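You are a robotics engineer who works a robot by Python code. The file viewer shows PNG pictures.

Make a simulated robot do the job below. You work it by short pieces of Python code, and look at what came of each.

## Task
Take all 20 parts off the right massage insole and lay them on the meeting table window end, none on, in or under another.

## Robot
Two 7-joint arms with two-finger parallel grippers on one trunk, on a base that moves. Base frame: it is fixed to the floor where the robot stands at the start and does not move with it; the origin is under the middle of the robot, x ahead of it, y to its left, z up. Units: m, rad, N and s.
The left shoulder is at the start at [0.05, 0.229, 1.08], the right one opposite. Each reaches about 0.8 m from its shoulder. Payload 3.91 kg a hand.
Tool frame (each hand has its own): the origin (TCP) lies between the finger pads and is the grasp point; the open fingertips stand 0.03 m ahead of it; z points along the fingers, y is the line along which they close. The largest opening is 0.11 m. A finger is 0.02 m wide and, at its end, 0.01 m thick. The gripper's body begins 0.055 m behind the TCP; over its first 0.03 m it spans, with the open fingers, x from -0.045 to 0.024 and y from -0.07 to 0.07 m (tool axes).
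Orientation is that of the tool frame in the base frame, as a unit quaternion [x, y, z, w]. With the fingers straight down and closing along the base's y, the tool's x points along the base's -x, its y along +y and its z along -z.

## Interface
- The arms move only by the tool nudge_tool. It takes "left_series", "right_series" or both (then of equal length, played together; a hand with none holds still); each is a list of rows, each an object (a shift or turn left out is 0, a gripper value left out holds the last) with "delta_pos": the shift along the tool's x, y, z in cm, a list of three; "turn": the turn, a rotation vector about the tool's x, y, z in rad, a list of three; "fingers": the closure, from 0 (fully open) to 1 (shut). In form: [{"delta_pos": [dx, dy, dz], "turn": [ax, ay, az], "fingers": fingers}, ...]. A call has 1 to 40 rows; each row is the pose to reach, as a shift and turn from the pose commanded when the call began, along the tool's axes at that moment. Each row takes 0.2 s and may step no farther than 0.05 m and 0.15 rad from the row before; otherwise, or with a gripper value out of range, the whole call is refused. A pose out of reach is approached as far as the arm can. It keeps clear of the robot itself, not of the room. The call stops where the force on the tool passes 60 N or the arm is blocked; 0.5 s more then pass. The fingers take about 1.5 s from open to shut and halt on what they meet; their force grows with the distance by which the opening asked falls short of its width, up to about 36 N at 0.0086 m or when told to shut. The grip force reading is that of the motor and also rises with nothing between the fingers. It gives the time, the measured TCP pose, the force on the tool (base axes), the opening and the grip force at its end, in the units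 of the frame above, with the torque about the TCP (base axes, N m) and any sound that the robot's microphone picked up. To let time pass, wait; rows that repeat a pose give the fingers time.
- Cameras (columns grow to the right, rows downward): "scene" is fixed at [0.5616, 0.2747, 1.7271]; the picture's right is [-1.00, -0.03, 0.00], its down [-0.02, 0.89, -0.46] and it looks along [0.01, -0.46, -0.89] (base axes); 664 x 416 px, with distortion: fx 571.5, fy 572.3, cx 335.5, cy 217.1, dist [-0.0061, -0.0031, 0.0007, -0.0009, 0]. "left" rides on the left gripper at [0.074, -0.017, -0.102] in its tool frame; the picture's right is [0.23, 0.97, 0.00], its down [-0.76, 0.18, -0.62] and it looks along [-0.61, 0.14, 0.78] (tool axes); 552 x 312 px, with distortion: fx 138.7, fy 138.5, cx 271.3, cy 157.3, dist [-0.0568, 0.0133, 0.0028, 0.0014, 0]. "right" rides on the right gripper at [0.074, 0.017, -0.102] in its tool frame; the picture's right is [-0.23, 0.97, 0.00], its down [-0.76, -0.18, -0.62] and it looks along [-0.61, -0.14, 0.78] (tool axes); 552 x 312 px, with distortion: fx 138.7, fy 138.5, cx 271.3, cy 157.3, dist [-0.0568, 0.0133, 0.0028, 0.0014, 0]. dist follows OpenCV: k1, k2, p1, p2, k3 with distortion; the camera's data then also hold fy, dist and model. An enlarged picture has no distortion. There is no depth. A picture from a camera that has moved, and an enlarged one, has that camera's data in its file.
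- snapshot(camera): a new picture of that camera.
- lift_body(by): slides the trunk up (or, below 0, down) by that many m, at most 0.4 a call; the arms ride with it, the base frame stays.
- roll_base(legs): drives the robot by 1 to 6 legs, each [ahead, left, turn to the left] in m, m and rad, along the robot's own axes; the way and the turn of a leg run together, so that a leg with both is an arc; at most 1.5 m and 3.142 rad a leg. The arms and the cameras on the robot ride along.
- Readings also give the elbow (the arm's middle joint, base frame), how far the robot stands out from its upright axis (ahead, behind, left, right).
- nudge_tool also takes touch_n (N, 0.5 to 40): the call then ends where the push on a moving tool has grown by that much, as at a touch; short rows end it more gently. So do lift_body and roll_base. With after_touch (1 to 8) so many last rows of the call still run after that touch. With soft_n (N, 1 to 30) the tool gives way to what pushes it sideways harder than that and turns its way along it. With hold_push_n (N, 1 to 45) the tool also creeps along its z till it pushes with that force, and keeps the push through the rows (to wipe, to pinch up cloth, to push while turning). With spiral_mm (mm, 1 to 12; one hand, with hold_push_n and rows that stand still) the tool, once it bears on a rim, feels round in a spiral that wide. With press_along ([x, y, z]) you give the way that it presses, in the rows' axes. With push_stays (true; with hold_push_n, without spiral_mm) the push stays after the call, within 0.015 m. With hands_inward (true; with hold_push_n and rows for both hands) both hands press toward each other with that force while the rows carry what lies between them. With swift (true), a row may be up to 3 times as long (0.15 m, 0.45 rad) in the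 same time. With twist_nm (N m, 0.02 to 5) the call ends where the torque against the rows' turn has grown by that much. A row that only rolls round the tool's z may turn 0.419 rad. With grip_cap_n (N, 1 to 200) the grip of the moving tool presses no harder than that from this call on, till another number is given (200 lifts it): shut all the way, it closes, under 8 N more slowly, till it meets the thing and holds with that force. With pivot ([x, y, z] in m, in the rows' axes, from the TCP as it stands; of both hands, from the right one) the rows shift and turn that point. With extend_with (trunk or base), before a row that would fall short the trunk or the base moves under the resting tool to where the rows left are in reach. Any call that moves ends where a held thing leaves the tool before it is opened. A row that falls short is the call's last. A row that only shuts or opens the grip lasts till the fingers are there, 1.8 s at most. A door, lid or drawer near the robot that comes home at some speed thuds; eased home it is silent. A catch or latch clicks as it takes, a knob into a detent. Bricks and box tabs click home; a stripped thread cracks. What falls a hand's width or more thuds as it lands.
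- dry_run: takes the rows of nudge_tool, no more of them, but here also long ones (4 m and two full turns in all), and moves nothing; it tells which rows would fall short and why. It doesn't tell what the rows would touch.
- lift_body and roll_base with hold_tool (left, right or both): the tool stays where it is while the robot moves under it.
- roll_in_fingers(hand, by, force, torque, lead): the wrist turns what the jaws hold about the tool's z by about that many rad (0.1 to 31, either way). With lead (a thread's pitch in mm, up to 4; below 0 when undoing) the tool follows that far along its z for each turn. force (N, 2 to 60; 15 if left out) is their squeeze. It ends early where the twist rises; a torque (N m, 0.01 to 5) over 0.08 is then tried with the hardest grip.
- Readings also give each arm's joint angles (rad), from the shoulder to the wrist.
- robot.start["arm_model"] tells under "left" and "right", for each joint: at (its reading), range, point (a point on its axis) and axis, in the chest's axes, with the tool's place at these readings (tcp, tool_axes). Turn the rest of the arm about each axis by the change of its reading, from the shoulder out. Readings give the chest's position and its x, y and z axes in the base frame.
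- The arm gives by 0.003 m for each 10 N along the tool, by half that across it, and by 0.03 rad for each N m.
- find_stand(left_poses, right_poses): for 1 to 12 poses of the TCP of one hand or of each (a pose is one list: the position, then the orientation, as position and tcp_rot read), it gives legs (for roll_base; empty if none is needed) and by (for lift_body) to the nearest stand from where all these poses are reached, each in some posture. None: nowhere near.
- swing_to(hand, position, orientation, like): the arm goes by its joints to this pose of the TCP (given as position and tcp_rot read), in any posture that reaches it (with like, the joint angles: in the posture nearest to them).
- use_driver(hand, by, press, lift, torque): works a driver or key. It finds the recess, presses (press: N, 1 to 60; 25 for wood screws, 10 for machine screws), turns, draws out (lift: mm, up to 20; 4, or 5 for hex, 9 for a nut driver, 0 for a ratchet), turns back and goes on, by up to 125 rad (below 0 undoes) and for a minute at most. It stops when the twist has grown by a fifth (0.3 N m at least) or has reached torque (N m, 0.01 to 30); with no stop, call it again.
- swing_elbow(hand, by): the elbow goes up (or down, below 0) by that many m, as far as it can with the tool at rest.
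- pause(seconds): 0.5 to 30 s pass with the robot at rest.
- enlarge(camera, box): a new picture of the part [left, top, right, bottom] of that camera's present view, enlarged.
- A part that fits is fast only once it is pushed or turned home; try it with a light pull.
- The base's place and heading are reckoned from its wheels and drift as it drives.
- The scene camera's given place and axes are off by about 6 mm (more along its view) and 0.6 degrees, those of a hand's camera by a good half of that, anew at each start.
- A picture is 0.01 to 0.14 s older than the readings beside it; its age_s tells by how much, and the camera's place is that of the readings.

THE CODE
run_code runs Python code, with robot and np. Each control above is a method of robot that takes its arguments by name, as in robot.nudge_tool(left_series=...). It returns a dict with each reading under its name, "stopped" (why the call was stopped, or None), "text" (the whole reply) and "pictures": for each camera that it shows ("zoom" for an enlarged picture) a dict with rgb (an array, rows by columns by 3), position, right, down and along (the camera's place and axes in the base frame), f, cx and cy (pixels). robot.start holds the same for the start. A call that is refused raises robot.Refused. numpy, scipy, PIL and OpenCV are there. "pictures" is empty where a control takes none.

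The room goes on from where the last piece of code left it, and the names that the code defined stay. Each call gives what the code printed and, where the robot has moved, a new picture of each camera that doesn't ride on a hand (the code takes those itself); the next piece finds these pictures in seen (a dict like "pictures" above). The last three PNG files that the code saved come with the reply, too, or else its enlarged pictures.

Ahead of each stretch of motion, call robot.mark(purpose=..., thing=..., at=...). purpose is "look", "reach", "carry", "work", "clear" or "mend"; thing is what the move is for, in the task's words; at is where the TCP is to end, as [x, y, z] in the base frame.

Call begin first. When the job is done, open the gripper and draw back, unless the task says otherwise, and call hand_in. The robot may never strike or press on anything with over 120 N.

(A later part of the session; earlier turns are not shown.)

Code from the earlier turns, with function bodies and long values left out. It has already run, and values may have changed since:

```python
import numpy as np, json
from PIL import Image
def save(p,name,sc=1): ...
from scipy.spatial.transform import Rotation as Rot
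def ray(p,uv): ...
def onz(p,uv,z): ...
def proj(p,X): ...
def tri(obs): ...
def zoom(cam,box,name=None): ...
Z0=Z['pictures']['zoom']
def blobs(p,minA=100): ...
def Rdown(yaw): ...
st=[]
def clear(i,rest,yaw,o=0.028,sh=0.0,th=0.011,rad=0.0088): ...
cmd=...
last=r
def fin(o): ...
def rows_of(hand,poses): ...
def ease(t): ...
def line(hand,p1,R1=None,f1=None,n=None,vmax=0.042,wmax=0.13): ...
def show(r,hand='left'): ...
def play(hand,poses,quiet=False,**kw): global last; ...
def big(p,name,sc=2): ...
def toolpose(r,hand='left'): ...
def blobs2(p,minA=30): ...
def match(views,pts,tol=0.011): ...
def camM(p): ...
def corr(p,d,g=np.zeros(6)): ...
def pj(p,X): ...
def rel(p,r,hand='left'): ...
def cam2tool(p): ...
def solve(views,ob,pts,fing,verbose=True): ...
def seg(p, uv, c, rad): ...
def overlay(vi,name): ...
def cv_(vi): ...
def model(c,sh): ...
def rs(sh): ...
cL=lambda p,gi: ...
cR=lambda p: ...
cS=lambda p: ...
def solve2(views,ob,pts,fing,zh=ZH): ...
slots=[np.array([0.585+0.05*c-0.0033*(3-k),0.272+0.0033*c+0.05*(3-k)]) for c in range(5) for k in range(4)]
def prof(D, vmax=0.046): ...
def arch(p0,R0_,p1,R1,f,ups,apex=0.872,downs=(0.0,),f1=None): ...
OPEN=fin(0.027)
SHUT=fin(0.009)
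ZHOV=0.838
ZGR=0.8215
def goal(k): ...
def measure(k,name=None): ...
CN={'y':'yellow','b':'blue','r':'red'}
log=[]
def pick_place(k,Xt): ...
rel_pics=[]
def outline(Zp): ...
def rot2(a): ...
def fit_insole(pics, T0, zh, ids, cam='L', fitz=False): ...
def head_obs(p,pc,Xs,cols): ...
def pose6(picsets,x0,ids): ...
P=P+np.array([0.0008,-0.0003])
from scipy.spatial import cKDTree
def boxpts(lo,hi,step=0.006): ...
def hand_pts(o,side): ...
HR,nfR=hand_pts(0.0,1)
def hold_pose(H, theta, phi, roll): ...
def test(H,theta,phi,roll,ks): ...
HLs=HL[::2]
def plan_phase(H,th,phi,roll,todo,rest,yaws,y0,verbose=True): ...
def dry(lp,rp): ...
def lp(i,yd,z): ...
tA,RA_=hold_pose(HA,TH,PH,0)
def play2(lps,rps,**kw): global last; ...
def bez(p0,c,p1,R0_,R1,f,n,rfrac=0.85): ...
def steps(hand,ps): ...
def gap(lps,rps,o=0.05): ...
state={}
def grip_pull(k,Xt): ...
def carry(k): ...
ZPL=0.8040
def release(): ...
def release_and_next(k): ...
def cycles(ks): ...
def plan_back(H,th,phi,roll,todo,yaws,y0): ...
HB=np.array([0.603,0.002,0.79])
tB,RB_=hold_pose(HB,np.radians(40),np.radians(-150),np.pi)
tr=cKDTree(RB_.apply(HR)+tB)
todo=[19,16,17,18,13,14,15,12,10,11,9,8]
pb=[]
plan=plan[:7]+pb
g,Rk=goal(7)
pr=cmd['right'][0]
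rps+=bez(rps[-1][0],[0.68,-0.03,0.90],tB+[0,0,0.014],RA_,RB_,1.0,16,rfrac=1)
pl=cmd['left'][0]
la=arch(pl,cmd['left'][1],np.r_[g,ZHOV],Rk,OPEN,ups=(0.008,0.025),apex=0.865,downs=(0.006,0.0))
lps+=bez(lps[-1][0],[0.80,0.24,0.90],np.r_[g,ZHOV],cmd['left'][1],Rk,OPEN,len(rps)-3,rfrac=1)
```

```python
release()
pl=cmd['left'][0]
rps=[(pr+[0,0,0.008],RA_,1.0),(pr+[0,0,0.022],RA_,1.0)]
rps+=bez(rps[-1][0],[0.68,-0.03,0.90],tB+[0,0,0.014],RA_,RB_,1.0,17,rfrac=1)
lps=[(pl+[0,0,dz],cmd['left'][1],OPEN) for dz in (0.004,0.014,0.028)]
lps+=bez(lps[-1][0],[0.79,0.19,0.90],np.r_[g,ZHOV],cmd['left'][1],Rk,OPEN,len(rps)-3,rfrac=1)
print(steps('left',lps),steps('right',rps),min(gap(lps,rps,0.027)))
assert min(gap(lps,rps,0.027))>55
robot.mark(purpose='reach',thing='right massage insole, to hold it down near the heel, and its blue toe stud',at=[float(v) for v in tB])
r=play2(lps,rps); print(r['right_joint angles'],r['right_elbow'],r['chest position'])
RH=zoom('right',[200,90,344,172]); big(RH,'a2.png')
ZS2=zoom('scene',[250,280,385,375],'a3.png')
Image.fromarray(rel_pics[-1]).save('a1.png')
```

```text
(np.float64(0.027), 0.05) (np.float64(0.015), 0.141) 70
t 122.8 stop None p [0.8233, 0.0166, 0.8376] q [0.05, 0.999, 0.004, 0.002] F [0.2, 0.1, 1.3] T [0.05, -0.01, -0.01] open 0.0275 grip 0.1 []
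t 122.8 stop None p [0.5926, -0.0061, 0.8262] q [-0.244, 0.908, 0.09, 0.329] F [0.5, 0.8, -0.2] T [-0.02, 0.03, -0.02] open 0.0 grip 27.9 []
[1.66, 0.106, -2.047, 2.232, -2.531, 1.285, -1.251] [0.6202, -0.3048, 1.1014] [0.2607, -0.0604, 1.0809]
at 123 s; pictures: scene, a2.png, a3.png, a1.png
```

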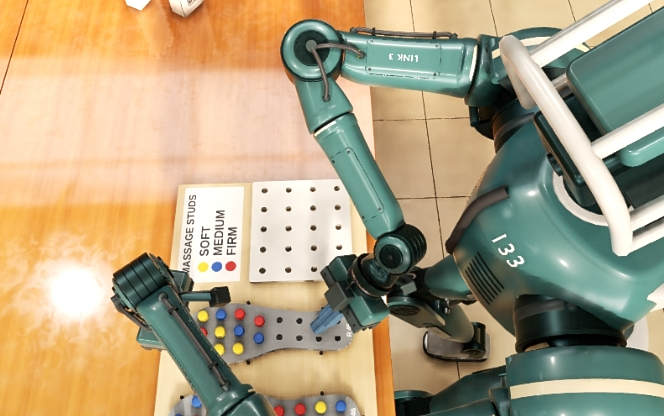

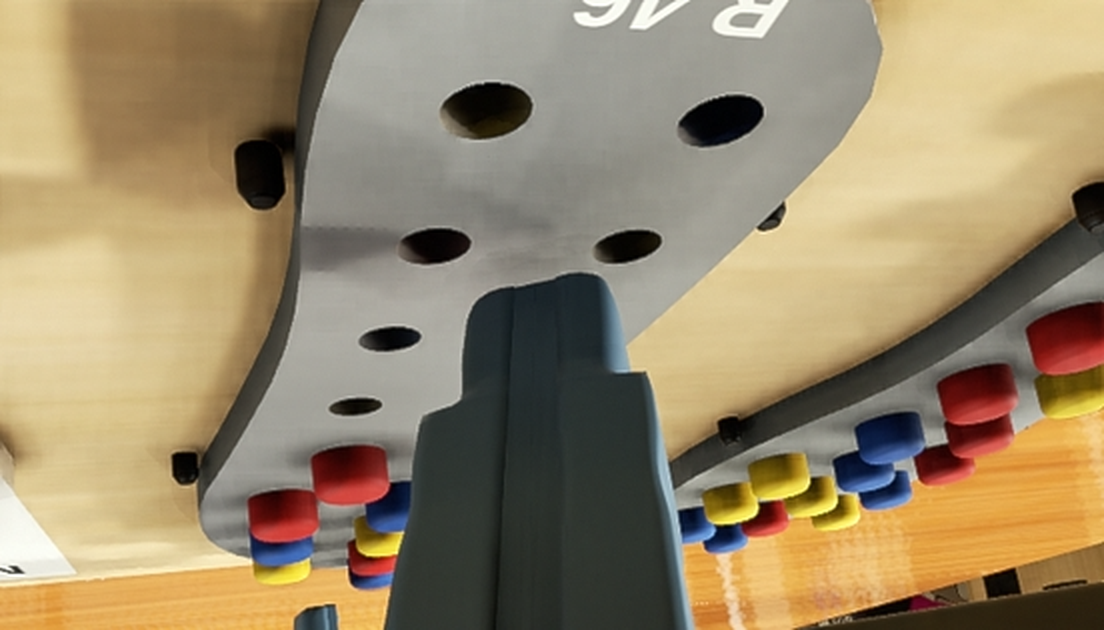

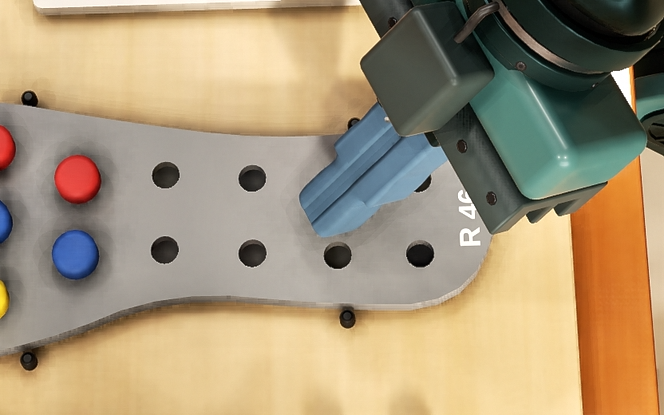

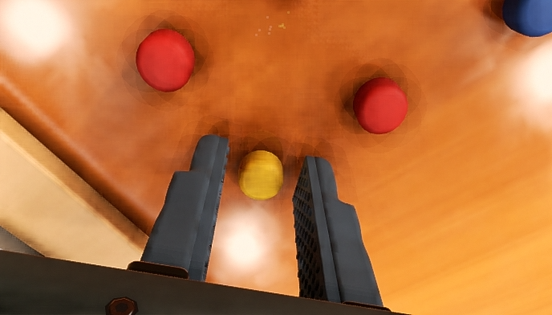

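```python
p0=cmd['right'][0].copy(); xy=p0[:2]+[0.0,0.001]
robot.mark(purpose='work',thing='right massage insole, held down',at=[float(xy[0]),float(xy[1]),float(tB[2])])
zs=[p0[2]-0.004,p0[2]-0.008]+list(np.arange(p0[2]-0.0105,p0[2]-0.024,-0.0018))
r=play('right',[(np.r_[xy,z],RB_,1.0) for z in zs],touch_n=3.0)
assert r['stopped']; cmd['right'][0][:2]=xy
dn=[float(v) for v in RB_.inv().apply([0,0,-1])]
r=play('right',[(cmd['right'][0],RB_,1.0)]*4,hold_push_n=20.0,press_along=dn,push_stays=True)
RH=zoom('right',[200,90,344,172]); big(RH,'a2.png')
Xt,p=measure(7,'a1.png')
assert Xt is not None and r['right_ft_force'][2]>14
robot.mark(purpose='reach',thing='blue stud on the right massage insole',at=[float(P[19][0]),float(P[19][1]),ZGR])
ok=grip_pull(7,Xt); print(ok)
big(zoom('right',[200,90,344,172]),'a3.png')
```

```text
t 124.1 stop stopped in row 4 (right hand): the force on the tool changed by as much as was asked; the commanded pose now lies on the row's line, as far along as the tool got p [0.5919, -0.0046, 0.8206] q [-0.245, 0.907, 0.089, 0.329] F [-0.2, -0.4, 0.7] T [0.03, 0.03, 0.03] open 0.0 grip 27.9 []
t 125.0 stop None p [0.5904, -0.0044, 0.82] q [-0.243, 0.904, 0.091, 0.339] F [-1.5, -3.3, 20.1] T [0.03, -0.18, -0.04] open 0.0 grip 28.3 []
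 stud 19 b in tool mm [-0.1  2.2 43.6] want x 0.0 dia 18.0 solid 1.0 world [0.8231 0.0181] map [0.8213 0.018 ]
t 127.1 stop None p [0.8226, 0.0199, 0.8217] q [0.049, 0.999, 0.005, 0.002] F [-0.3, -0.3, -0.4] T [0.02, 0.02, -0.01] open 0.0275 grip 0.1 []
t 128.7 stop None p [0.8217, 0.0176, 0.8284] q [0.049, 0.999, 0.004, 0.003] F [0.2, -0.1, 0.0] T [-0.02, 0.0, -0.03] open 0.0151 grip 23.6 ['heard: pop']
   right F [-1.4, -3.2, 19.7] [0.5904, -0.0041, 0.82]
True
at 129 s; pictures: scene, a2.png, a1.png, a3.png
```

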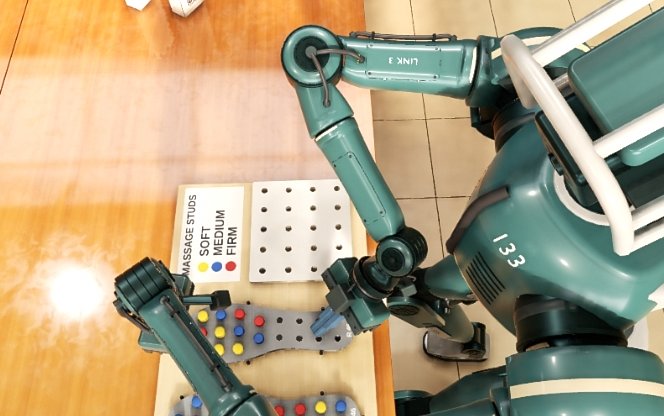

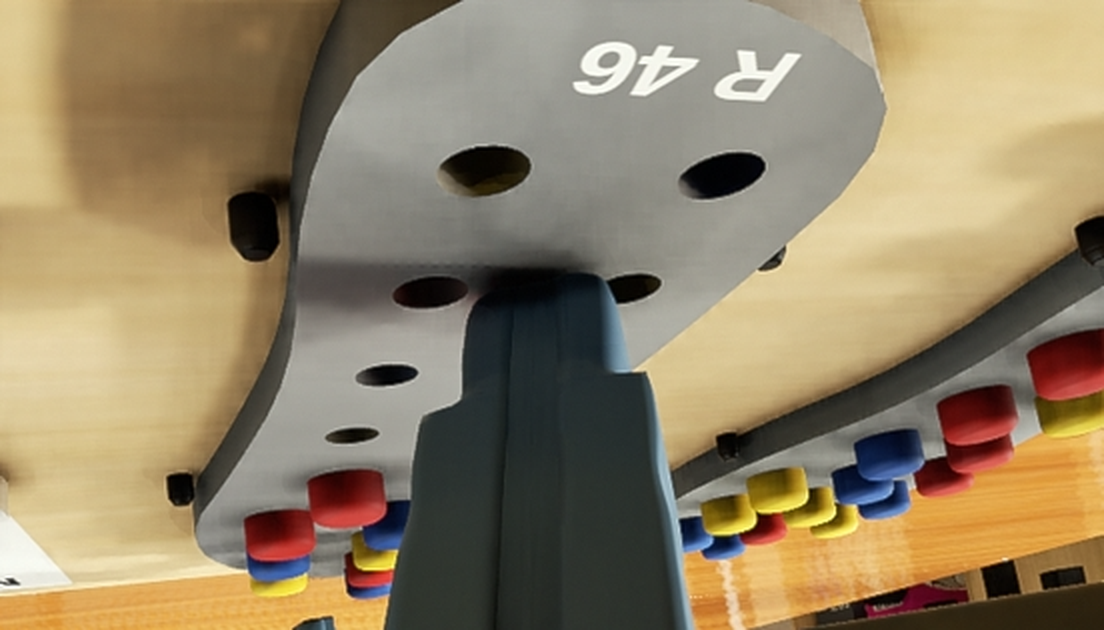

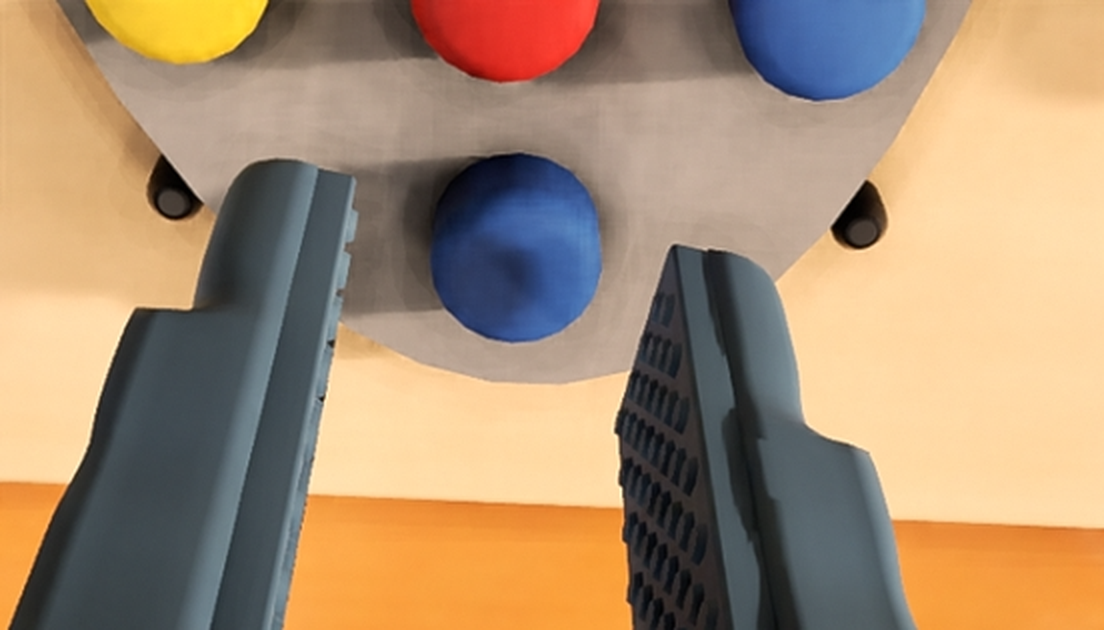

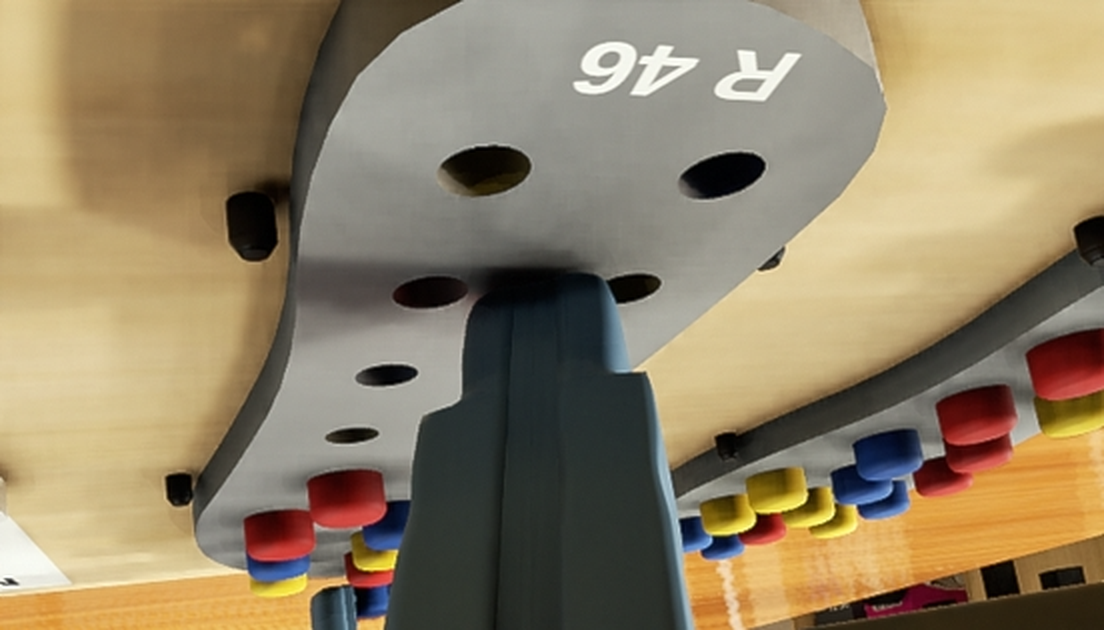

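```python
slots=slots[:8]+slots[16:20]+slots[12:16]+slots[8:12]
def carry(k):
    i=plan[k][0]; name=CN[st[i]['c']]+' stud'
    s_=slots[k+1]; zp=ZPL+(state['zg']-0.8205)-0.0003
    yp=(plan[k][1]+plan[min(k+1,len(plan)-1)][1])/2
    robot.mark(purpose='carry',thing=name+' to the meeting table window end',at=[float(s_[0]),float(s_[1]),float(zp)])
    ps=arch(cmd['left'][0],cmd['left'][1],np.r_[s_,zp],Rdown(yp),SHUT,ups=(0.007,0.021),apex=0.868,downs=(0.034,0.018,0.007,0.002,0.0))
    r=play('left',ps); print('   right F',r['right_ft_force'])
    assert not r['stopped']
    assert 0.0135<r['left_opening']<0.0175 and r['left_gripper_force']>15,'lost'
    log.append((k,i,state['zg'],zp,r['left_position'][2],r['left_ft_force'][2]))
    return r
print(robot.dry_run(left_series=rows_of('left',[(np.r_[slots[8],0.86],Rdown(-0.4),SHUT),(np.r_[slots[8],0.803],Rdown(-0.4),SHUT)]))['text'])
carry(7)
cycles([8,9,10])
```

```text
every row is in reach
t 132.7 stop None p [0.7754, 0.4343, 0.8077] q [0.204, 0.979, 0.007, 0.001] F [-0.5, -1.5, -0.2] T [0.02, 0.01, -0.02] open 0.0151 grip 23.9 []
   right F [-0.9, -3.0, 19.7]
t 137.3 stop None p [0.8007, -0.0205, 0.8375] q [0.355, 0.935, 0.007, 0.002] F [-1.0, 0.3, 1.1] T [0.05, -0.03, -0.01] open 0.0274 grip 0.1 []
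 stud 16 y in tool mm [ 6.3  2.8 42.5] want x 3.0 dia 18.5 solid 1.0 world [ 0.7978 -0.0142] map [ 0.7964 -0.0148]
t 138.5 stop None p [0.7988, -0.0134, 0.8211] q [0.355, 0.935, 0.007, 0.002] F [-1.1, 1.2, 1.5] T [0.02, 0.05, -0.01] open 0.0274 grip 0.0 []
t 139.9 stop None p [0.7998, -0.0124, 0.8274] q [0.355, 0.935, 0.005, 0.002] F [0.9, 0.3, 0.0] T [-0.03, 0.0, 0.02] open 0.0153 grip 22.0 ['heard: pop']
   right F [-2.1, 0.3, 20.5] [0.5916, -0.0034, 0.8202]
t 143.8 stop None p [0.7782, 0.3838, 0.8072] q [0.356, 0.934, 0.004, 0.001] F [-0.3, -0.2, 0.0] T [0.01, 0.02, -0.01] open 0.0153 grip 22.0 []
   right F [-0.4, -1.2, 19.0]
t 147.8 stop None p [0.798, 0.0106, 0.8391] q [0.356, 0.934, 0.004, 0.001] F [0.6, 0.4, 0.4] T [0.04, -0.03, -0.01] open 0.0272 grip 0.1 []
 stud 17 r in tool mm [ 5.4  2.3 43.7] want x 3.0 dia 18.3 solid 1.0 world [0.7973 0.0163] map [0.7946 0.014 ]
t 149.1 stop None p [0.7983, 0.0133, 0.8217] q [0.356, 0.934, 0.004, 0.001] F [-0.4, -1.0, 0.3] T [-0.02, 0.02, -0.02] open 0.0272 grip 0.0 []
t 150.7 stop None p [0.7981, 0.0156, 0.828] q [0.356, 0.934, 0.006, 0.001] F [-0.2, 0.3, -0.5] T [-0.02, 0.01, -0.01] open 0.0155 grip 23.7 ['heard: pop']
   right F [-0.6, -1.0, 18.7] [0.5917, -0.0033, 0.8202]
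t 154.2 stop None p [0.7788, 0.3335, 0.8058] q [0.291, 0.957, 0.005, 0.0] F [-0.2, -0.2, -0.2] T [0.0, -0.02, 0.03] open 0.0155 grip 23.4 []
   right F [-0.4, -0.7, 18.8]
t 157.7 stop None p [0.794, 0.0411, 0.8365] q [0.22, 0.975, 0.006, 0.002] F [0.6, 1.2, 0.4] T [0.01, 0.0, 0.0] open 0.0275 grip 0.0 []
 stud 18 b in tool mm [ 1.8  2.9 42.8] want x 0.0 dia 18.0 solid 0.999 world [0.796  0.0451] map [0.7928 0.0427]
t 159.1 stop None p [0.7944, 0.0451, 0.8215] q [0.222, 0.975, 0.006, 0.002] F [-0.7, -0.4, 0.9] T [-0.02, 0.04, 0.0] open 0.0275 grip 0.4 []
t 160.5 stop None p [0.7928, 0.0432, 0.8292] q [0.222, 0.975, 0.006, 0.003] F [0.5, 0.1, -0.5] T [0.02, 0.01, -0.02] open 0.0159 grip 22.1 ['heard: pop']
   right F [-0.7, -0.8, 20.2] [0.5918, -0.0032, 0.8202]
t 163.5 stop None p [0.7836, 0.2838, 0.8052] q [0.29, 0.957, 0.005, -0.001] F [-0.2, 0.3, 0.4] T [0.0, 0.02, -0.04] open 0.0159 grip 22.5 []
   right F [0.4, -0.2, 19.4]
[[ 7.     19.      0.8216  0.8048  0.8077 -0.2   ]
 [ 8.     16.      0.8212  0.8044  0.8072  0.    ]
 [ 9.     17.      0.8216  0.8048  0.8058 -0.2   ]
 [10.     18.      0.8215  0.8047  0.8052  0.4   ]]
at 164 s; pictures: scene, a1.png, l.png
```

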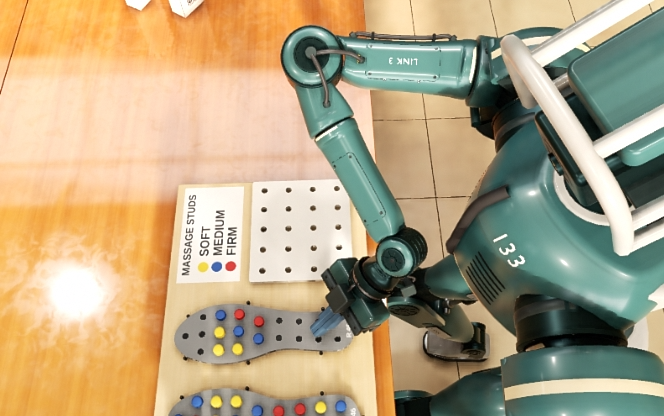

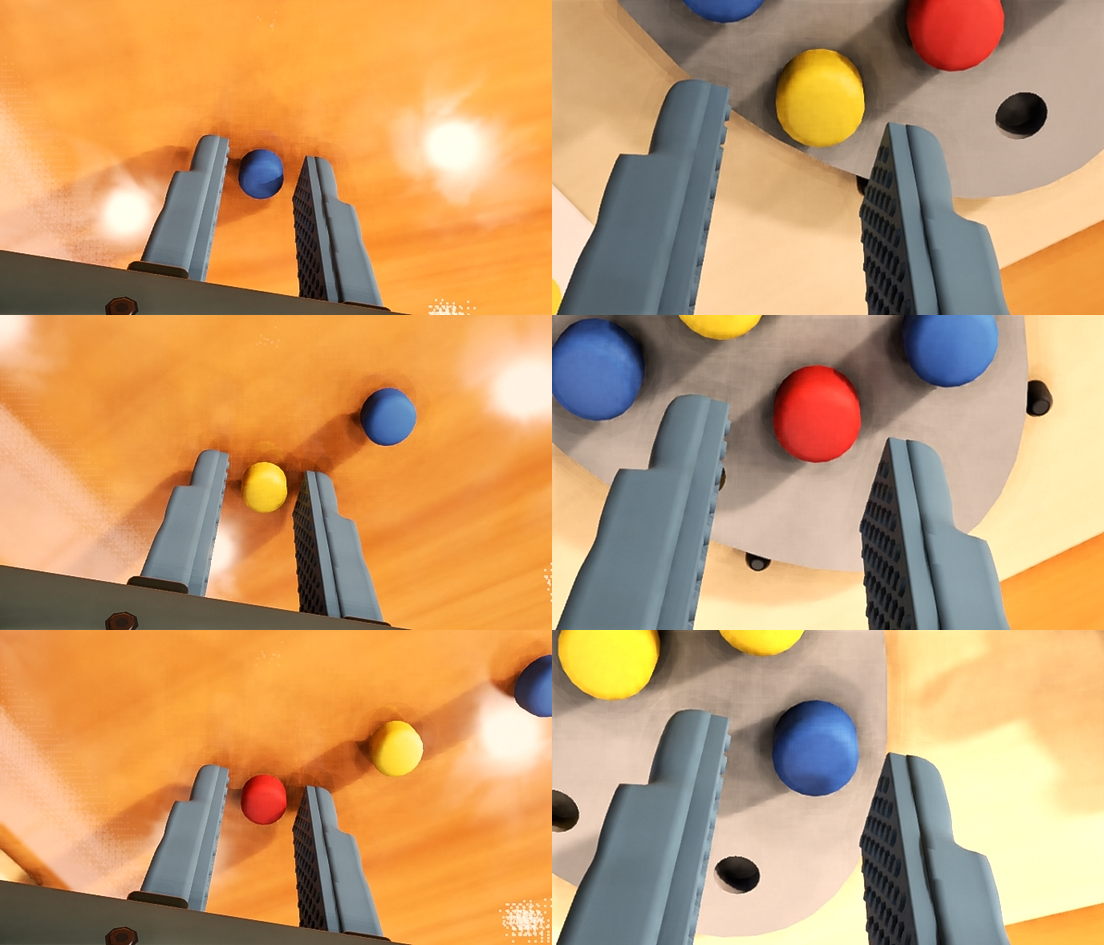

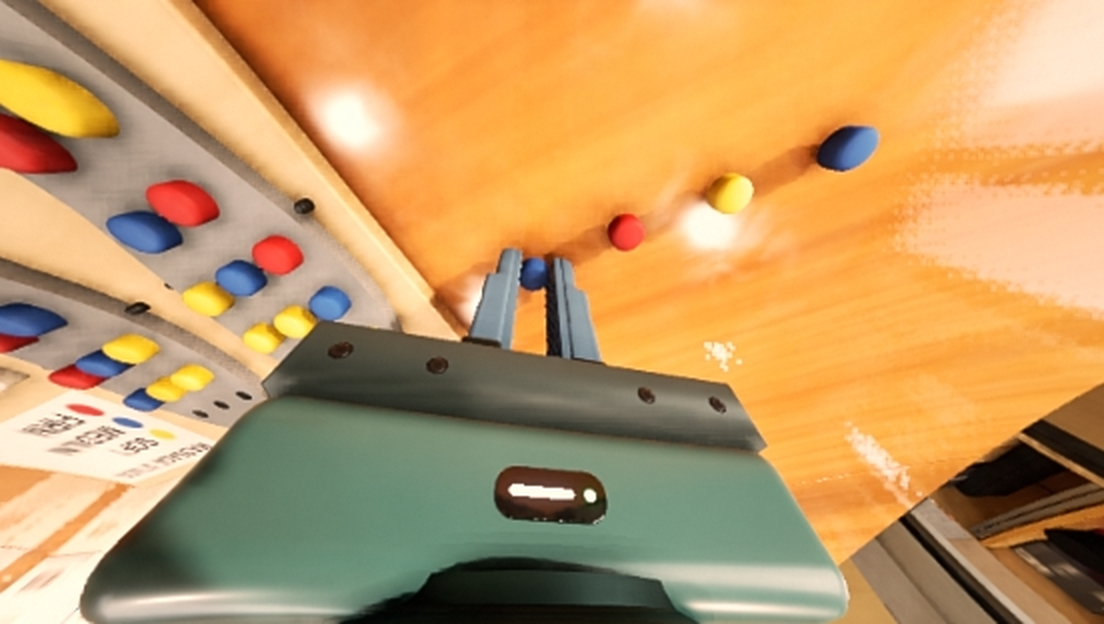

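```python
def relevel(w=0.8):
    e=(Rot.from_quat(last['left_tcp_rot'])*cmd['left'][1].inv()).as_rotvec(); e[2]=0
    print('lean',np.degrees(e).round(2)); cmd['left'][1]=Rot.from_rotvec(w*e)*cmd['left'][1]
relevel()
P[8:]=P[8:]+[0.0015,0.002]
cycles([11,12,13])
```

```text
lean [ 0.58 -0.06  0.  ]
t 167.1 stop None p [0.772, -0.0196, 0.8381] q [0.356, 0.935, -0.001, 0.0] F [-0.2, 0.3, -0.6] T [0.0, 0.02, -0.02] open 0.0267 grip 0.0 []
 stud 13 b in tool mm [ 6.1 -0.4 43.7] want x 3.0 dia 17.9 solid 1.0 world [ 0.7679 -0.0155] map [ 0.7681 -0.0157]
t 168.4 stop None p [0.7688, -0.0176, 0.8221] q [0.356, 0.935, -0.001, 0.0] F [0.6, 0.3, 1.1] T [0.01, -0.03, -0.04] open 0.0267 grip 0.1 []
t 170.0 stop None p [0.7687, -0.0178, 0.8299] q [0.356, 0.935, 0.001, 0.002] F [-0.7, -0.4, 0.0] T [0.02, 0.01, -0.01] open 0.0155 grip 23.7 ['heard: pop']
   right F [0.4, -0.9, 19.8] [0.5917, -0.0031, 0.8201]
t 174.1 stop None p [0.7231, 0.4298, 0.8087] q [0.356, 0.935, 0.001, 0.002] F [-0.7, 1.3, 3.3] T [0.04, 0.04, 0.0] open 0.0155 grip 23.2 []
   right F [-0.7, 0.2, 18.9]
t 178.1 stop None p [0.7697, 0.0108, 0.8396] q [0.356, 0.935, 0.002, 0.002] F [-0.7, 0.4, 0.0] T [-0.02, 0.0, 0.0] open 0.0273 grip 0.2 []
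 stud 14 y in tool mm [ 4.5 -0.2 44.2] want x 3.0 dia 18.3 solid 1.0 world [0.7665 0.0124] map [0.7663 0.0133]
t 179.5 stop None p [0.7685, 0.0096, 0.823] q [0.356, 0.935, 0.002, 0.002] F [-0.3, -0.7, 0.1] T [-0.01, -0.04, 0.01] open 0.0273 grip 0.0 []
t 181.0 stop None p [0.7678, 0.0121, 0.8303] q [0.356, 0.935, 0.002, 0.002] F [-0.6, 0.2, -0.3] T [0.0, -0.03, -0.03] open 0.0153 grip 23.5 ['heard: pop']
   right F [-0.4, -0.9, 19.5] [0.5916, -0.0031, 0.8201]
t 184.6 stop None p [0.7265, 0.3809, 0.8073] q [0.298, 0.955, 0.001, 0.002] F [0.2, 0.8, 3.0] T [0.03, -0.01, 0.03] open 0.0153 grip 23.9 []
   right F [-0.2, -0.5, 18.9]
t 188.1 stop None p [0.7669, 0.0426, 0.8413] q [0.237, 0.972, 0.002, 0.001] F [0.4, -0.5, 0.1] T [0.0, 0.02, -0.04] open 0.0276 grip 0.0 []
 stud 15 y in tool mm [ 2.4 -1.7 45. ] want x 0.0 dia 18.3 solid 1.0 world [0.7631 0.0405] map [0.7645 0.0418]
t 189.4 stop None p [0.7635, 0.039, 0.823] q [0.238, 0.971, 0.001, 0.001] F [0.5, 0.0, -0.2] T [0.01, -0.01, -0.03] open 0.0276 grip 0.2 []
t 191.1 stop None p [0.7624, 0.0392, 0.8309] q [0.241, 0.971, 0.0, 0.002] F [-0.1, 0.1, 0.3] T [0.0, 0.02, 0.02] open 0.0156 grip 22.4 ['heard: pop']
   right F [-0.6, 0.9, 19.4] [0.5915, -0.0031, 0.8202]
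t 194.5 stop None p [0.7302, 0.3309, 0.806] q [0.371, 0.929, 0.002, 0.002] F [-1.1, 1.1, 1.8] T [0.01, 0.0, -0.01] open 0.0156 grip 23.0 []
   right F [-2.4, -0.8, 19.5]
[[10.     18.      0.8215  0.8047  0.8052  0.4   ]
 [11.     13.      0.8219  0.8051  0.8087  3.3   ]
 [12.     14.      0.8225  0.8057  0.8073  3.    ]
 [13.     15.      0.8225  0.8057  0.806   1.8   ]]
at 195 s; pictures: scene, a1.png, l.png
```

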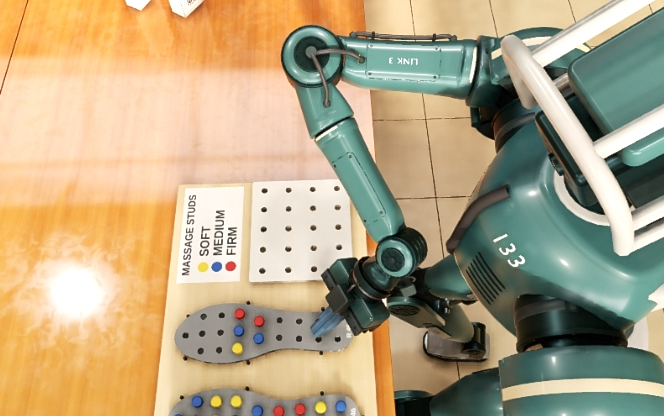

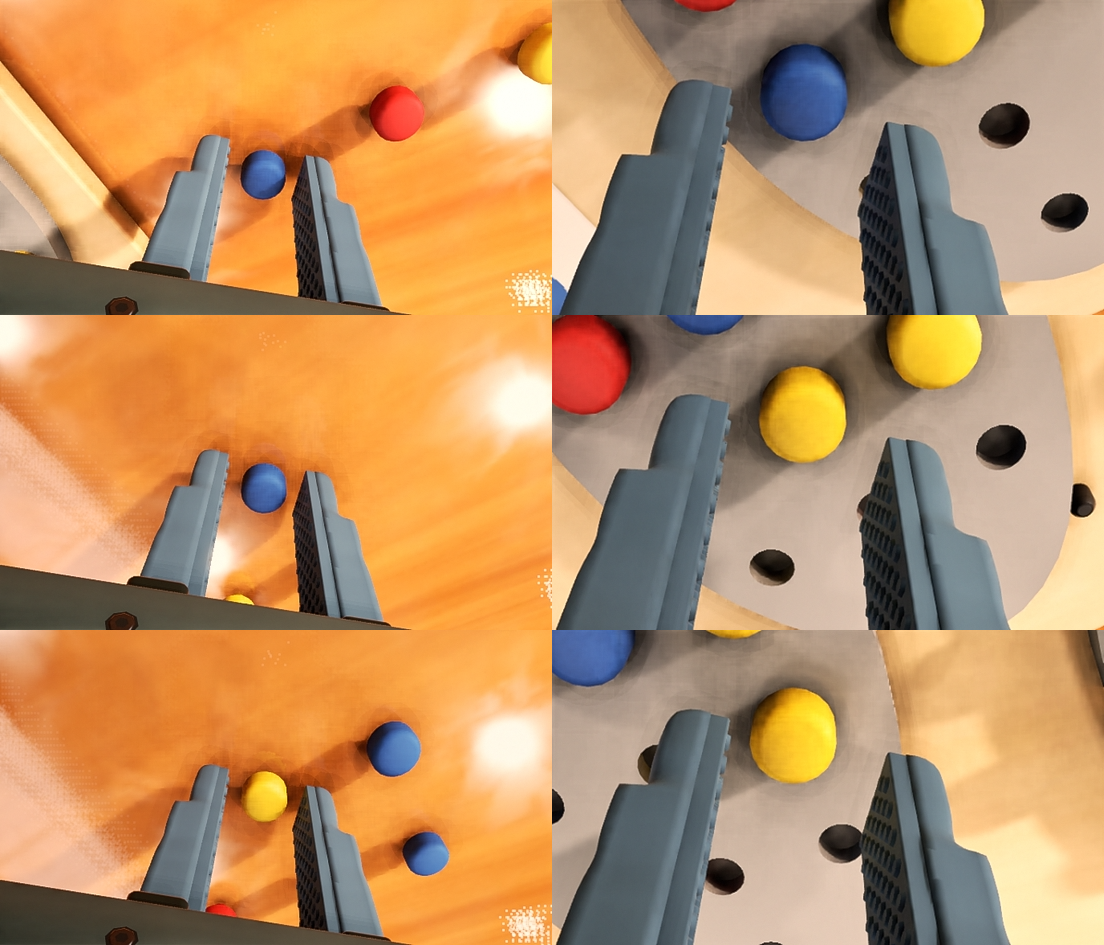

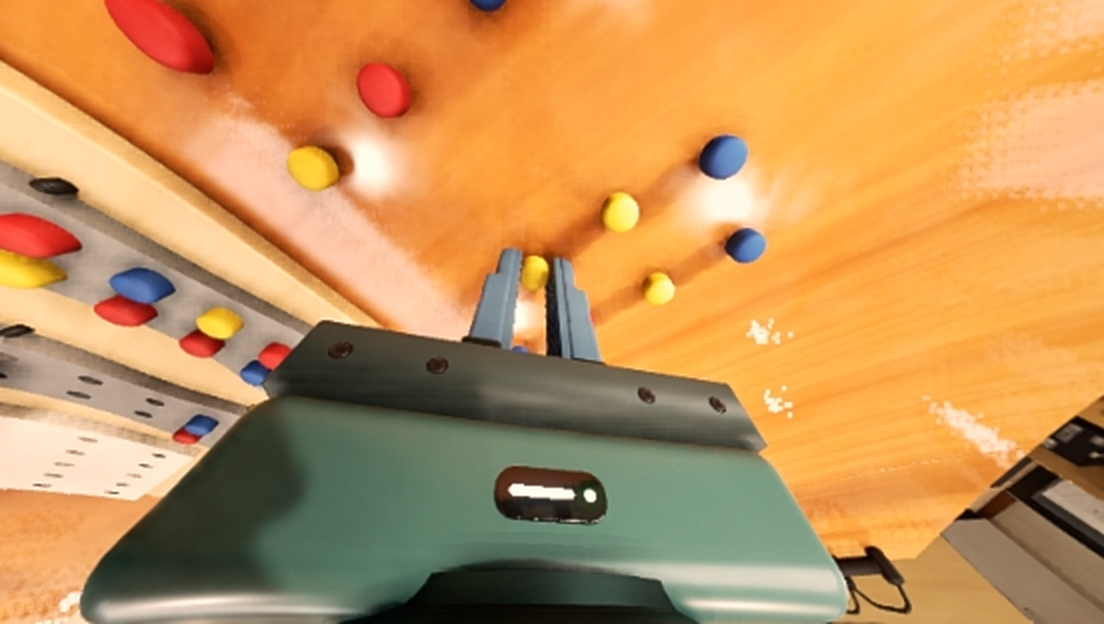

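```python
tR,RR=toolpose(last,'right'); trR=cKDTree(RR.apply(HR)+tR)
for k in range(14,19):
    g,Rk=goal(k); yp=(plan[k-1][1]+plan[k][1])/2; yq=(plan[k][1]+plan[min(k+1,18)][1])/2
    a=arch(np.r_[slots[k],0.806],Rdown(yp),np.r_[g,ZHOV],Rk,OPEN,ups=(0.008,0.025),apex=0.865,downs=(0.006,0.0))+[(np.r_[g,ZGR],Rk,OPEN)]
    b=arch(np.r_[g,0.829],Rk,np.r_[slots[k+1],0.806],Rdown(yq),SHUT,ups=(0.007,0.021),apex=0.868,downs=(0.034,0.018,0.007,0.002,0.0))
    print(k,plan[k][0],[int(1e3*min(trR.query(q[1].apply(HLs)+q[0])[0].min() for q in ps_)) for ps_ in (a,b)],robot.dry_run(left_series=rows_of('left',a[2:]+b[:8]))['text'])
cmd['left'][0][2]+=0.001
_measure=measure
def measure(k,name=None):
    Xt,p=_measure(k,name)
    if Xt is not None and plan[k][0]==10: Xt=Xt+[0,0.0008,0]
    return Xt,p
cycles([14,15,16])
```

```text
14 12 [66, 67] every row is in reach
15 10 [72, 72] every row is in reach
16 11 [53, 57] every row is in reach
17 9 [48, 48] every row is in reach
18 8 [37, 38] every row is in reach
t 198.1 stop None p [0.7384, -0.0201, 0.8376] q [0.499, 0.867, 0.0, 0.001] F [-0.3, -0.8, 0.2] T [-0.03, -0.01, 0.01] open 0.0267 grip 0.1 []
 stud 12 r in tool mm [ 2.2 -0.5 43.1] want x 0.0 dia 18.2 solid 1.0 world [ 0.7364 -0.0185] map [ 0.7372 -0.0182]
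t 199.5 stop None p [0.7387, -0.0182, 0.822] q [0.499, 0.867, 0.0, 0.001] F [-0.7, -0.5, 0.6] T [0.01, 0.02, 0.02] open 0.0267 grip 0.1 []
t 200.9 stop None p [0.7368, -0.0178, 0.8308] q [0.498, 0.867, 0.001, 0.001] F [0.1, 0.4, 0.5] T [0.0, 0.02, 0.02] open 0.0158 grip 22.8 ['heard: pop']
   right F [0.1, -0.2, 19.9] [0.5906, -0.0029, 0.8199]
t 204.1 stop None p [0.7366, 0.2808, 0.8054] q [0.498, 0.867, 0.002, 0.001] F [0.4, 0.6, 3.6] T [0.02, -0.04, 0.02] open 0.0158 grip 23.2 []
   right F [-0.7, -0.4, 19.3]
t 207.5 stop None p [0.7364, 0.0082, 0.8394] q [0.498, 0.867, 0.002, 0.001] F [0.1, 0.1, -0.9] T [0.0, 0.0, 0.0] open 0.0268 grip 0.1 []
 stud 10 b in tool mm [ 3.3  0.5 43.8] want x 0.0 dia 18.0 solid 1.0 world [0.735  0.0115] map [0.7355 0.0106]
t 208.8 stop None p [0.7351, 0.0129, 0.8231] q [0.498, 0.867, 0.002, 0.001] F [0.3, 0.1, -0.3] T [0.0, 0.01, 0.02] open 0.0268 grip 0.0 []
t 210.4 stop None p [0.737, 0.0132, 0.8292] q [0.498, 0.867, 0.003, 0.001] F [0.1, -0.3, 0.0] T [0.0, 0.01, 0.04] open 0.0157 grip 23.2 ['heard: pop']
   right F [-1.8, -1.4, 19.3] [0.5908, -0.0029, 0.8199]
t 214.2 stop None p [0.6729, 0.4265, 0.8069] q [0.354, 0.935, 0.003, 0.003] F [-1.6, -0.3, 4.5] T [0.02, 0.04, 0.01] open 0.0157 grip 22.8 []
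   right F [-0.3, -1.0, 19.0]
t 218.4 stop None p [0.737, 0.0379, 0.8384] q [0.207, 0.978, 0.002, 0.0] F [-0.3, -0.6, 0.3] T [-0.01, 0.04, 0.02] open 0.0265 grip 0.0 []
 stud 11 y in tool mm [ 5.3  0.  43.3] want x 3.0 dia 18.4 solid 1.0 world [0.7347 0.04  ] map [0.7337 0.0393]
t 219.8 stop None p [0.7359, 0.0378, 0.8217] q [0.207, 0.978, 0.002, 0.0] F [-0.1, -0.2, -0.4] T [0.0, -0.01, 0.02] open 0.0265 grip 0.1 []
t 221.1 stop None p [0.7349, 0.0377, 0.8286] q [0.204, 0.979, 0.002, 0.001] F [-0.2, 0.6, -0.7] T [0.0, 0.04, 0.04] open 0.0156 grip 23.0 ['heard: pop']
   right F [-1.2, -0.4, 19.8] [0.5909, -0.0029, 0.8199]
t 224.5 stop None p [0.6773, 0.3777, 0.8068] q [0.357, 0.934, -0.001, 0.002] F [0.7, -0.3, 2.9] T [0.01, -0.01, 0.0] open 0.0156 grip 22.7 []
   right F [0.5, -0.7, 19.3]
[[13.     15.      0.8225  0.8057  0.806   1.8   ]
 [14.     12.      0.8218  0.805   0.8054  3.6   ]
 [15.     10.      0.8226  0.8058  0.8069  4.5   ]
 [16.     11.      0.8216  0.8048  0.8068  2.9   ]]
at 225 s; pictures: scene, a1.png, l.png
```

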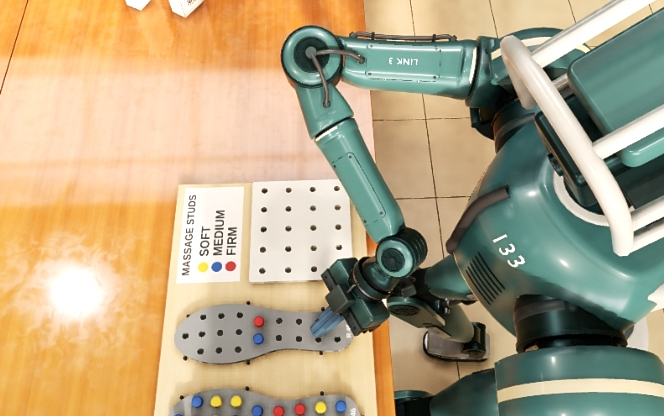

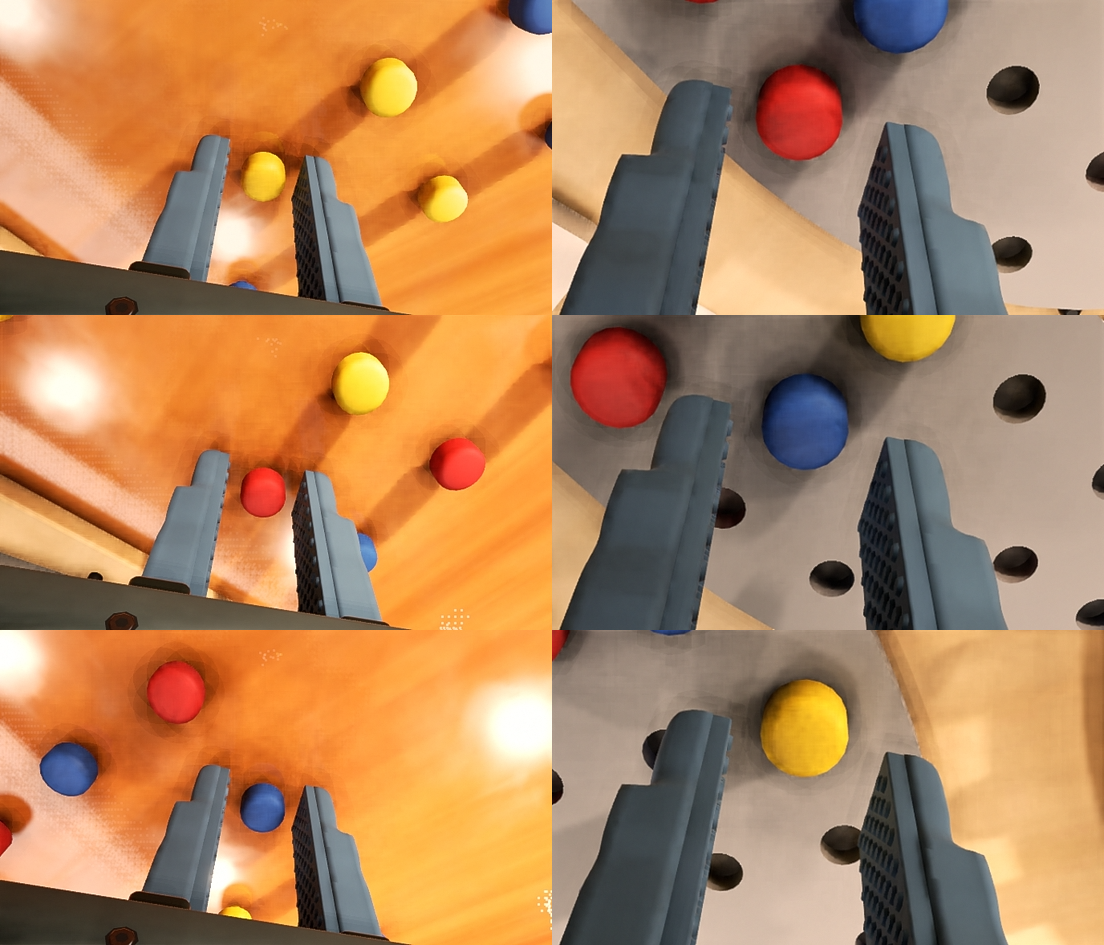

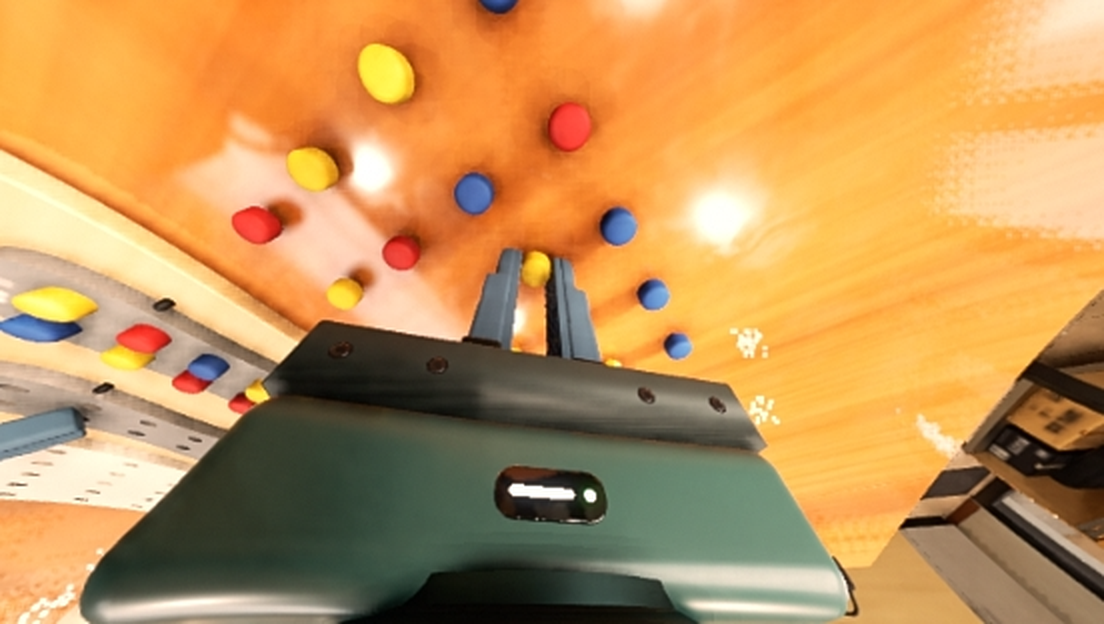

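```python
ZPL=0.8045
cycles([17,18])
ZS2=zoom('scene',[165,270,370,400],'a3.png')
```

```text
t 228.3 stop None p [0.7018, 0.0197, 0.8391] q [0.497, 0.868, 0.0, 0.001] F [0.1, -0.3, -0.6] T [-0.02, -0.02, 0.01] open 0.0268 grip 0.1 []
 stud 9 b in tool mm [ 1.4  0.6 44.3] want x 0.0 dia 18.1 solid 1.0 world [0.7007 0.0229] map [0.7018 0.0219]
t 229.6 stop None p [0.7041, 0.0215, 0.8213] q [0.495, 0.869, 0.001, 0.002] F [-0.2, 0.0, -0.3] T [-0.03, 0.02, -0.03] open 0.0268 grip 0.0 []
t 231.1 stop None p [0.7038, 0.0217, 0.829] q [0.497, 0.868, 0.0, 0.002] F [-0.3, 0.0, -0.3] T [0.04, 0.01, -0.01] open 0.0158 grip 23.0 ['heard: pop']
   right F [-0.1, -0.5, 20.2] [0.5908, -0.0029, 0.8198]
t 234.8 stop None p [0.6807, 0.3262, 0.8047] q [0.454, 0.891, 0.002, 0.001] F [0.3, 0.8, 1.7] T [-0.03, -0.03, 0.01] open 0.0158 grip 22.8 []
   right F [0.8, -0.4, 17.9]
t 238.3 stop None p [0.7054, -0.0079, 0.8369] q [0.403, 0.915, -0.001, 0.001] F [-0.2, -0.4, 0.1] T [-0.01, -0.03, 0.0] open 0.0268 grip 0.1 []
 stud 8 r in tool mm [ 3.1 -0.4 43.4] want x 0.0 dia 18.2 solid 1.0 world [ 0.7022 -0.0072] map [ 0.7036 -0.0069]
t 239.6 stop None p [0.702, -0.0065, 0.821] q [0.403, 0.915, -0.001, 0.001] F [0.6, -0.4, -0.1] T [0.0, -0.01, -0.02] open 0.0268 grip 0.1 []
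t 241.1 stop None p [0.7027, -0.008, 0.8291] q [0.403, 0.915, 0.0, 0.002] F [0.5, -0.5, 0.8] T [-0.02, 0.01, 0.0] open 0.0152 grip 23.6 ['heard: pop']
   right F [-0.3, -0.5, 20.3] [0.5908, -0.0028, 0.8198]
t 244.3 stop None p [0.6841, 0.2755, 0.8062] q [0.404, 0.915, 0.003, 0.002] F [0.3, 0.7, 2.3] T [0.03, 0.03, 0.0] open 0.0152 grip 23.9 []
   right F [0.1, -1.2, 18.9]
[[16.     11.      0.8216  0.8048  0.8068  2.9   ]
 [17.      9.      0.8214  0.8051  0.8047  1.7   ]
 [18.      8.      0.8212  0.8049  0.8062  2.3   ]]
at 244 s; pictures: scene, a1.png, l.png, a3.png
```

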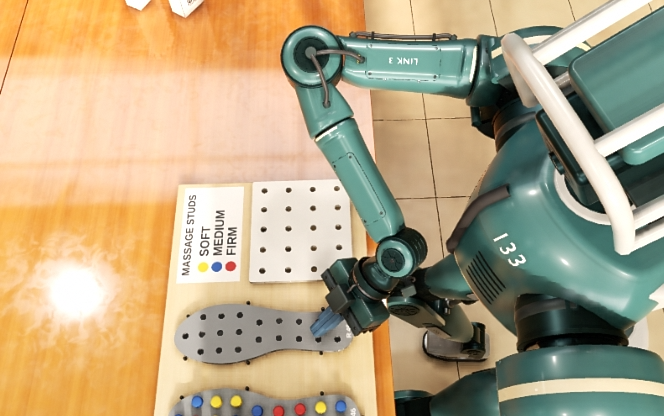

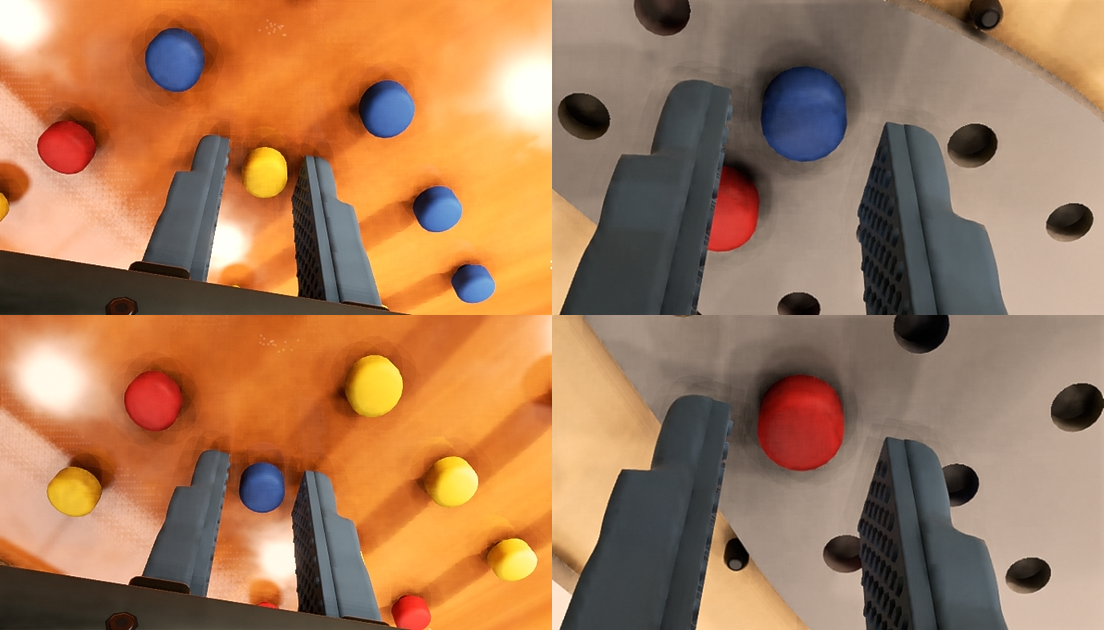

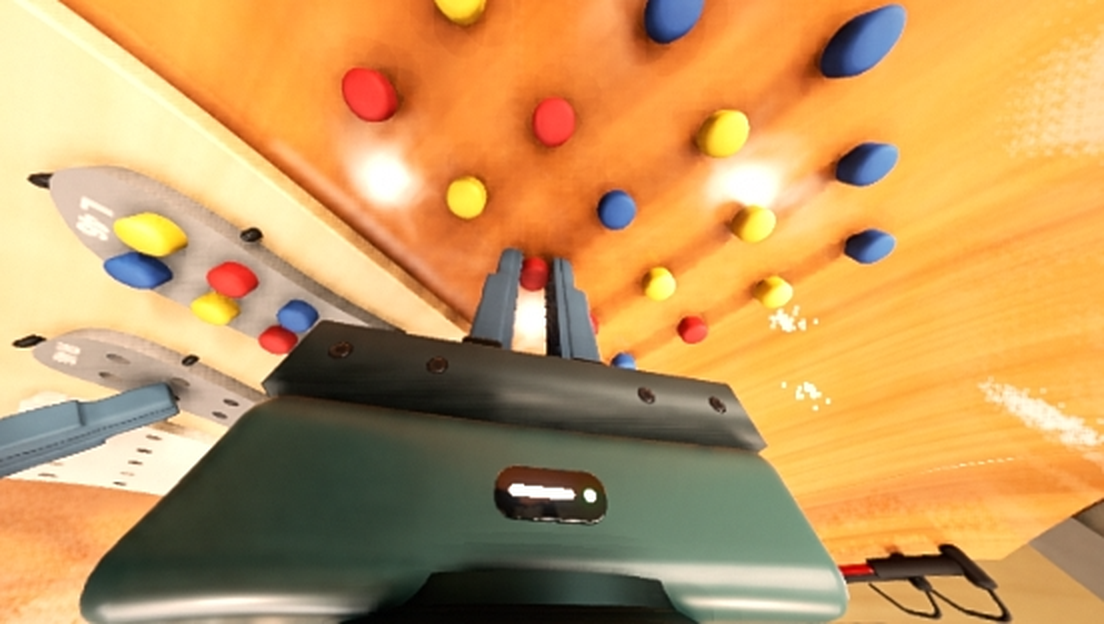

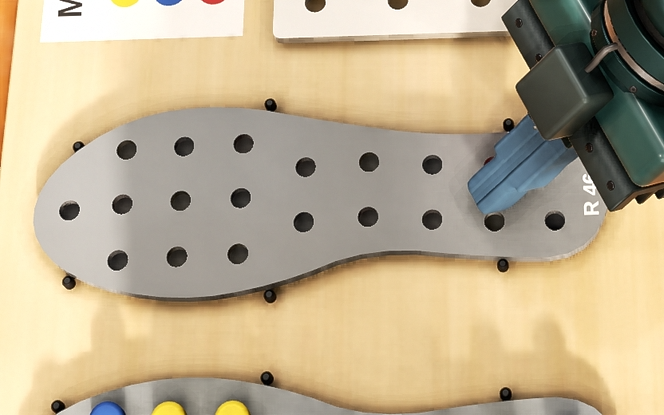

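```python
release()
cmd['right']=[np.array(last['right_position'])-[0,0,0.004],RB_,1.0]
pl=cmd['left'][0]; pr=cmd['right'][0]; Rl=cmd['left'][1]
lps=[(pl+[0,0,dz],Rl,OPEN) for dz in (0.006,0.02,0.04)]
lps+=bez(lps[-1][0],[0.68,0.29,0.94],[0.665,0.34,0.99],Rl,Rdown(0),0.0,10,rfrac=1)
rps=[(pr+[0,0,dz],RB_,1.0) for dz in (0.007,0.02,0.038)]
rps+=bez(rps[-1][0],[0.59,-0.04,0.95],[0.60,-0.18,0.99],RB_,Rdown(np.radians(10)),0.0,10,rfrac=1)
print(steps('left',lps),steps('right',rps),min(gap(lps,rps)))
tx=dry(lps,rps); print(tx); assert 'every row' in tx
robot.mark(purpose='clear',thing='both hands, away from the studs and the right massage insole',at=[0.665,0.34,0.99])
r=play2(lps,rps)
LF=robot.snapshot(camera='left')['pictures']['left']; save(LF,'l.png',2)
ZE=zoom('left',[150,15,410,165]); big(ZE,'a1.png')
ZS9=zoom('scene',[140,270,400,416]); Image.fromarray(np.vstack([Z0['rgb'],ZS9['rgb']])).save('a2.png')
```

```text
(np.float64(0.024), 0.114) (np.float64(0.034), 0.106) 196
every row is in reach
t 248.7 stop None p [0.6632, 0.337, 0.9898] q [-0.001, 1.0, -0.001, 0.001] F [-0.2, 0.5, -0.1] T [0.02, 0.03, 0.02] open 0.11 grip 0.0 []
t 248.7 stop None p [0.6005, -0.1829, 0.984] q [-0.088, 0.996, 0.002, 0.0] F [0.4, 0.4, 0.6] T [0.03, -0.03, 0.0] open 0.1096 grip 0.1 []
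at 249 s; pictures: scene, l.png, a1.png, a2.png
```

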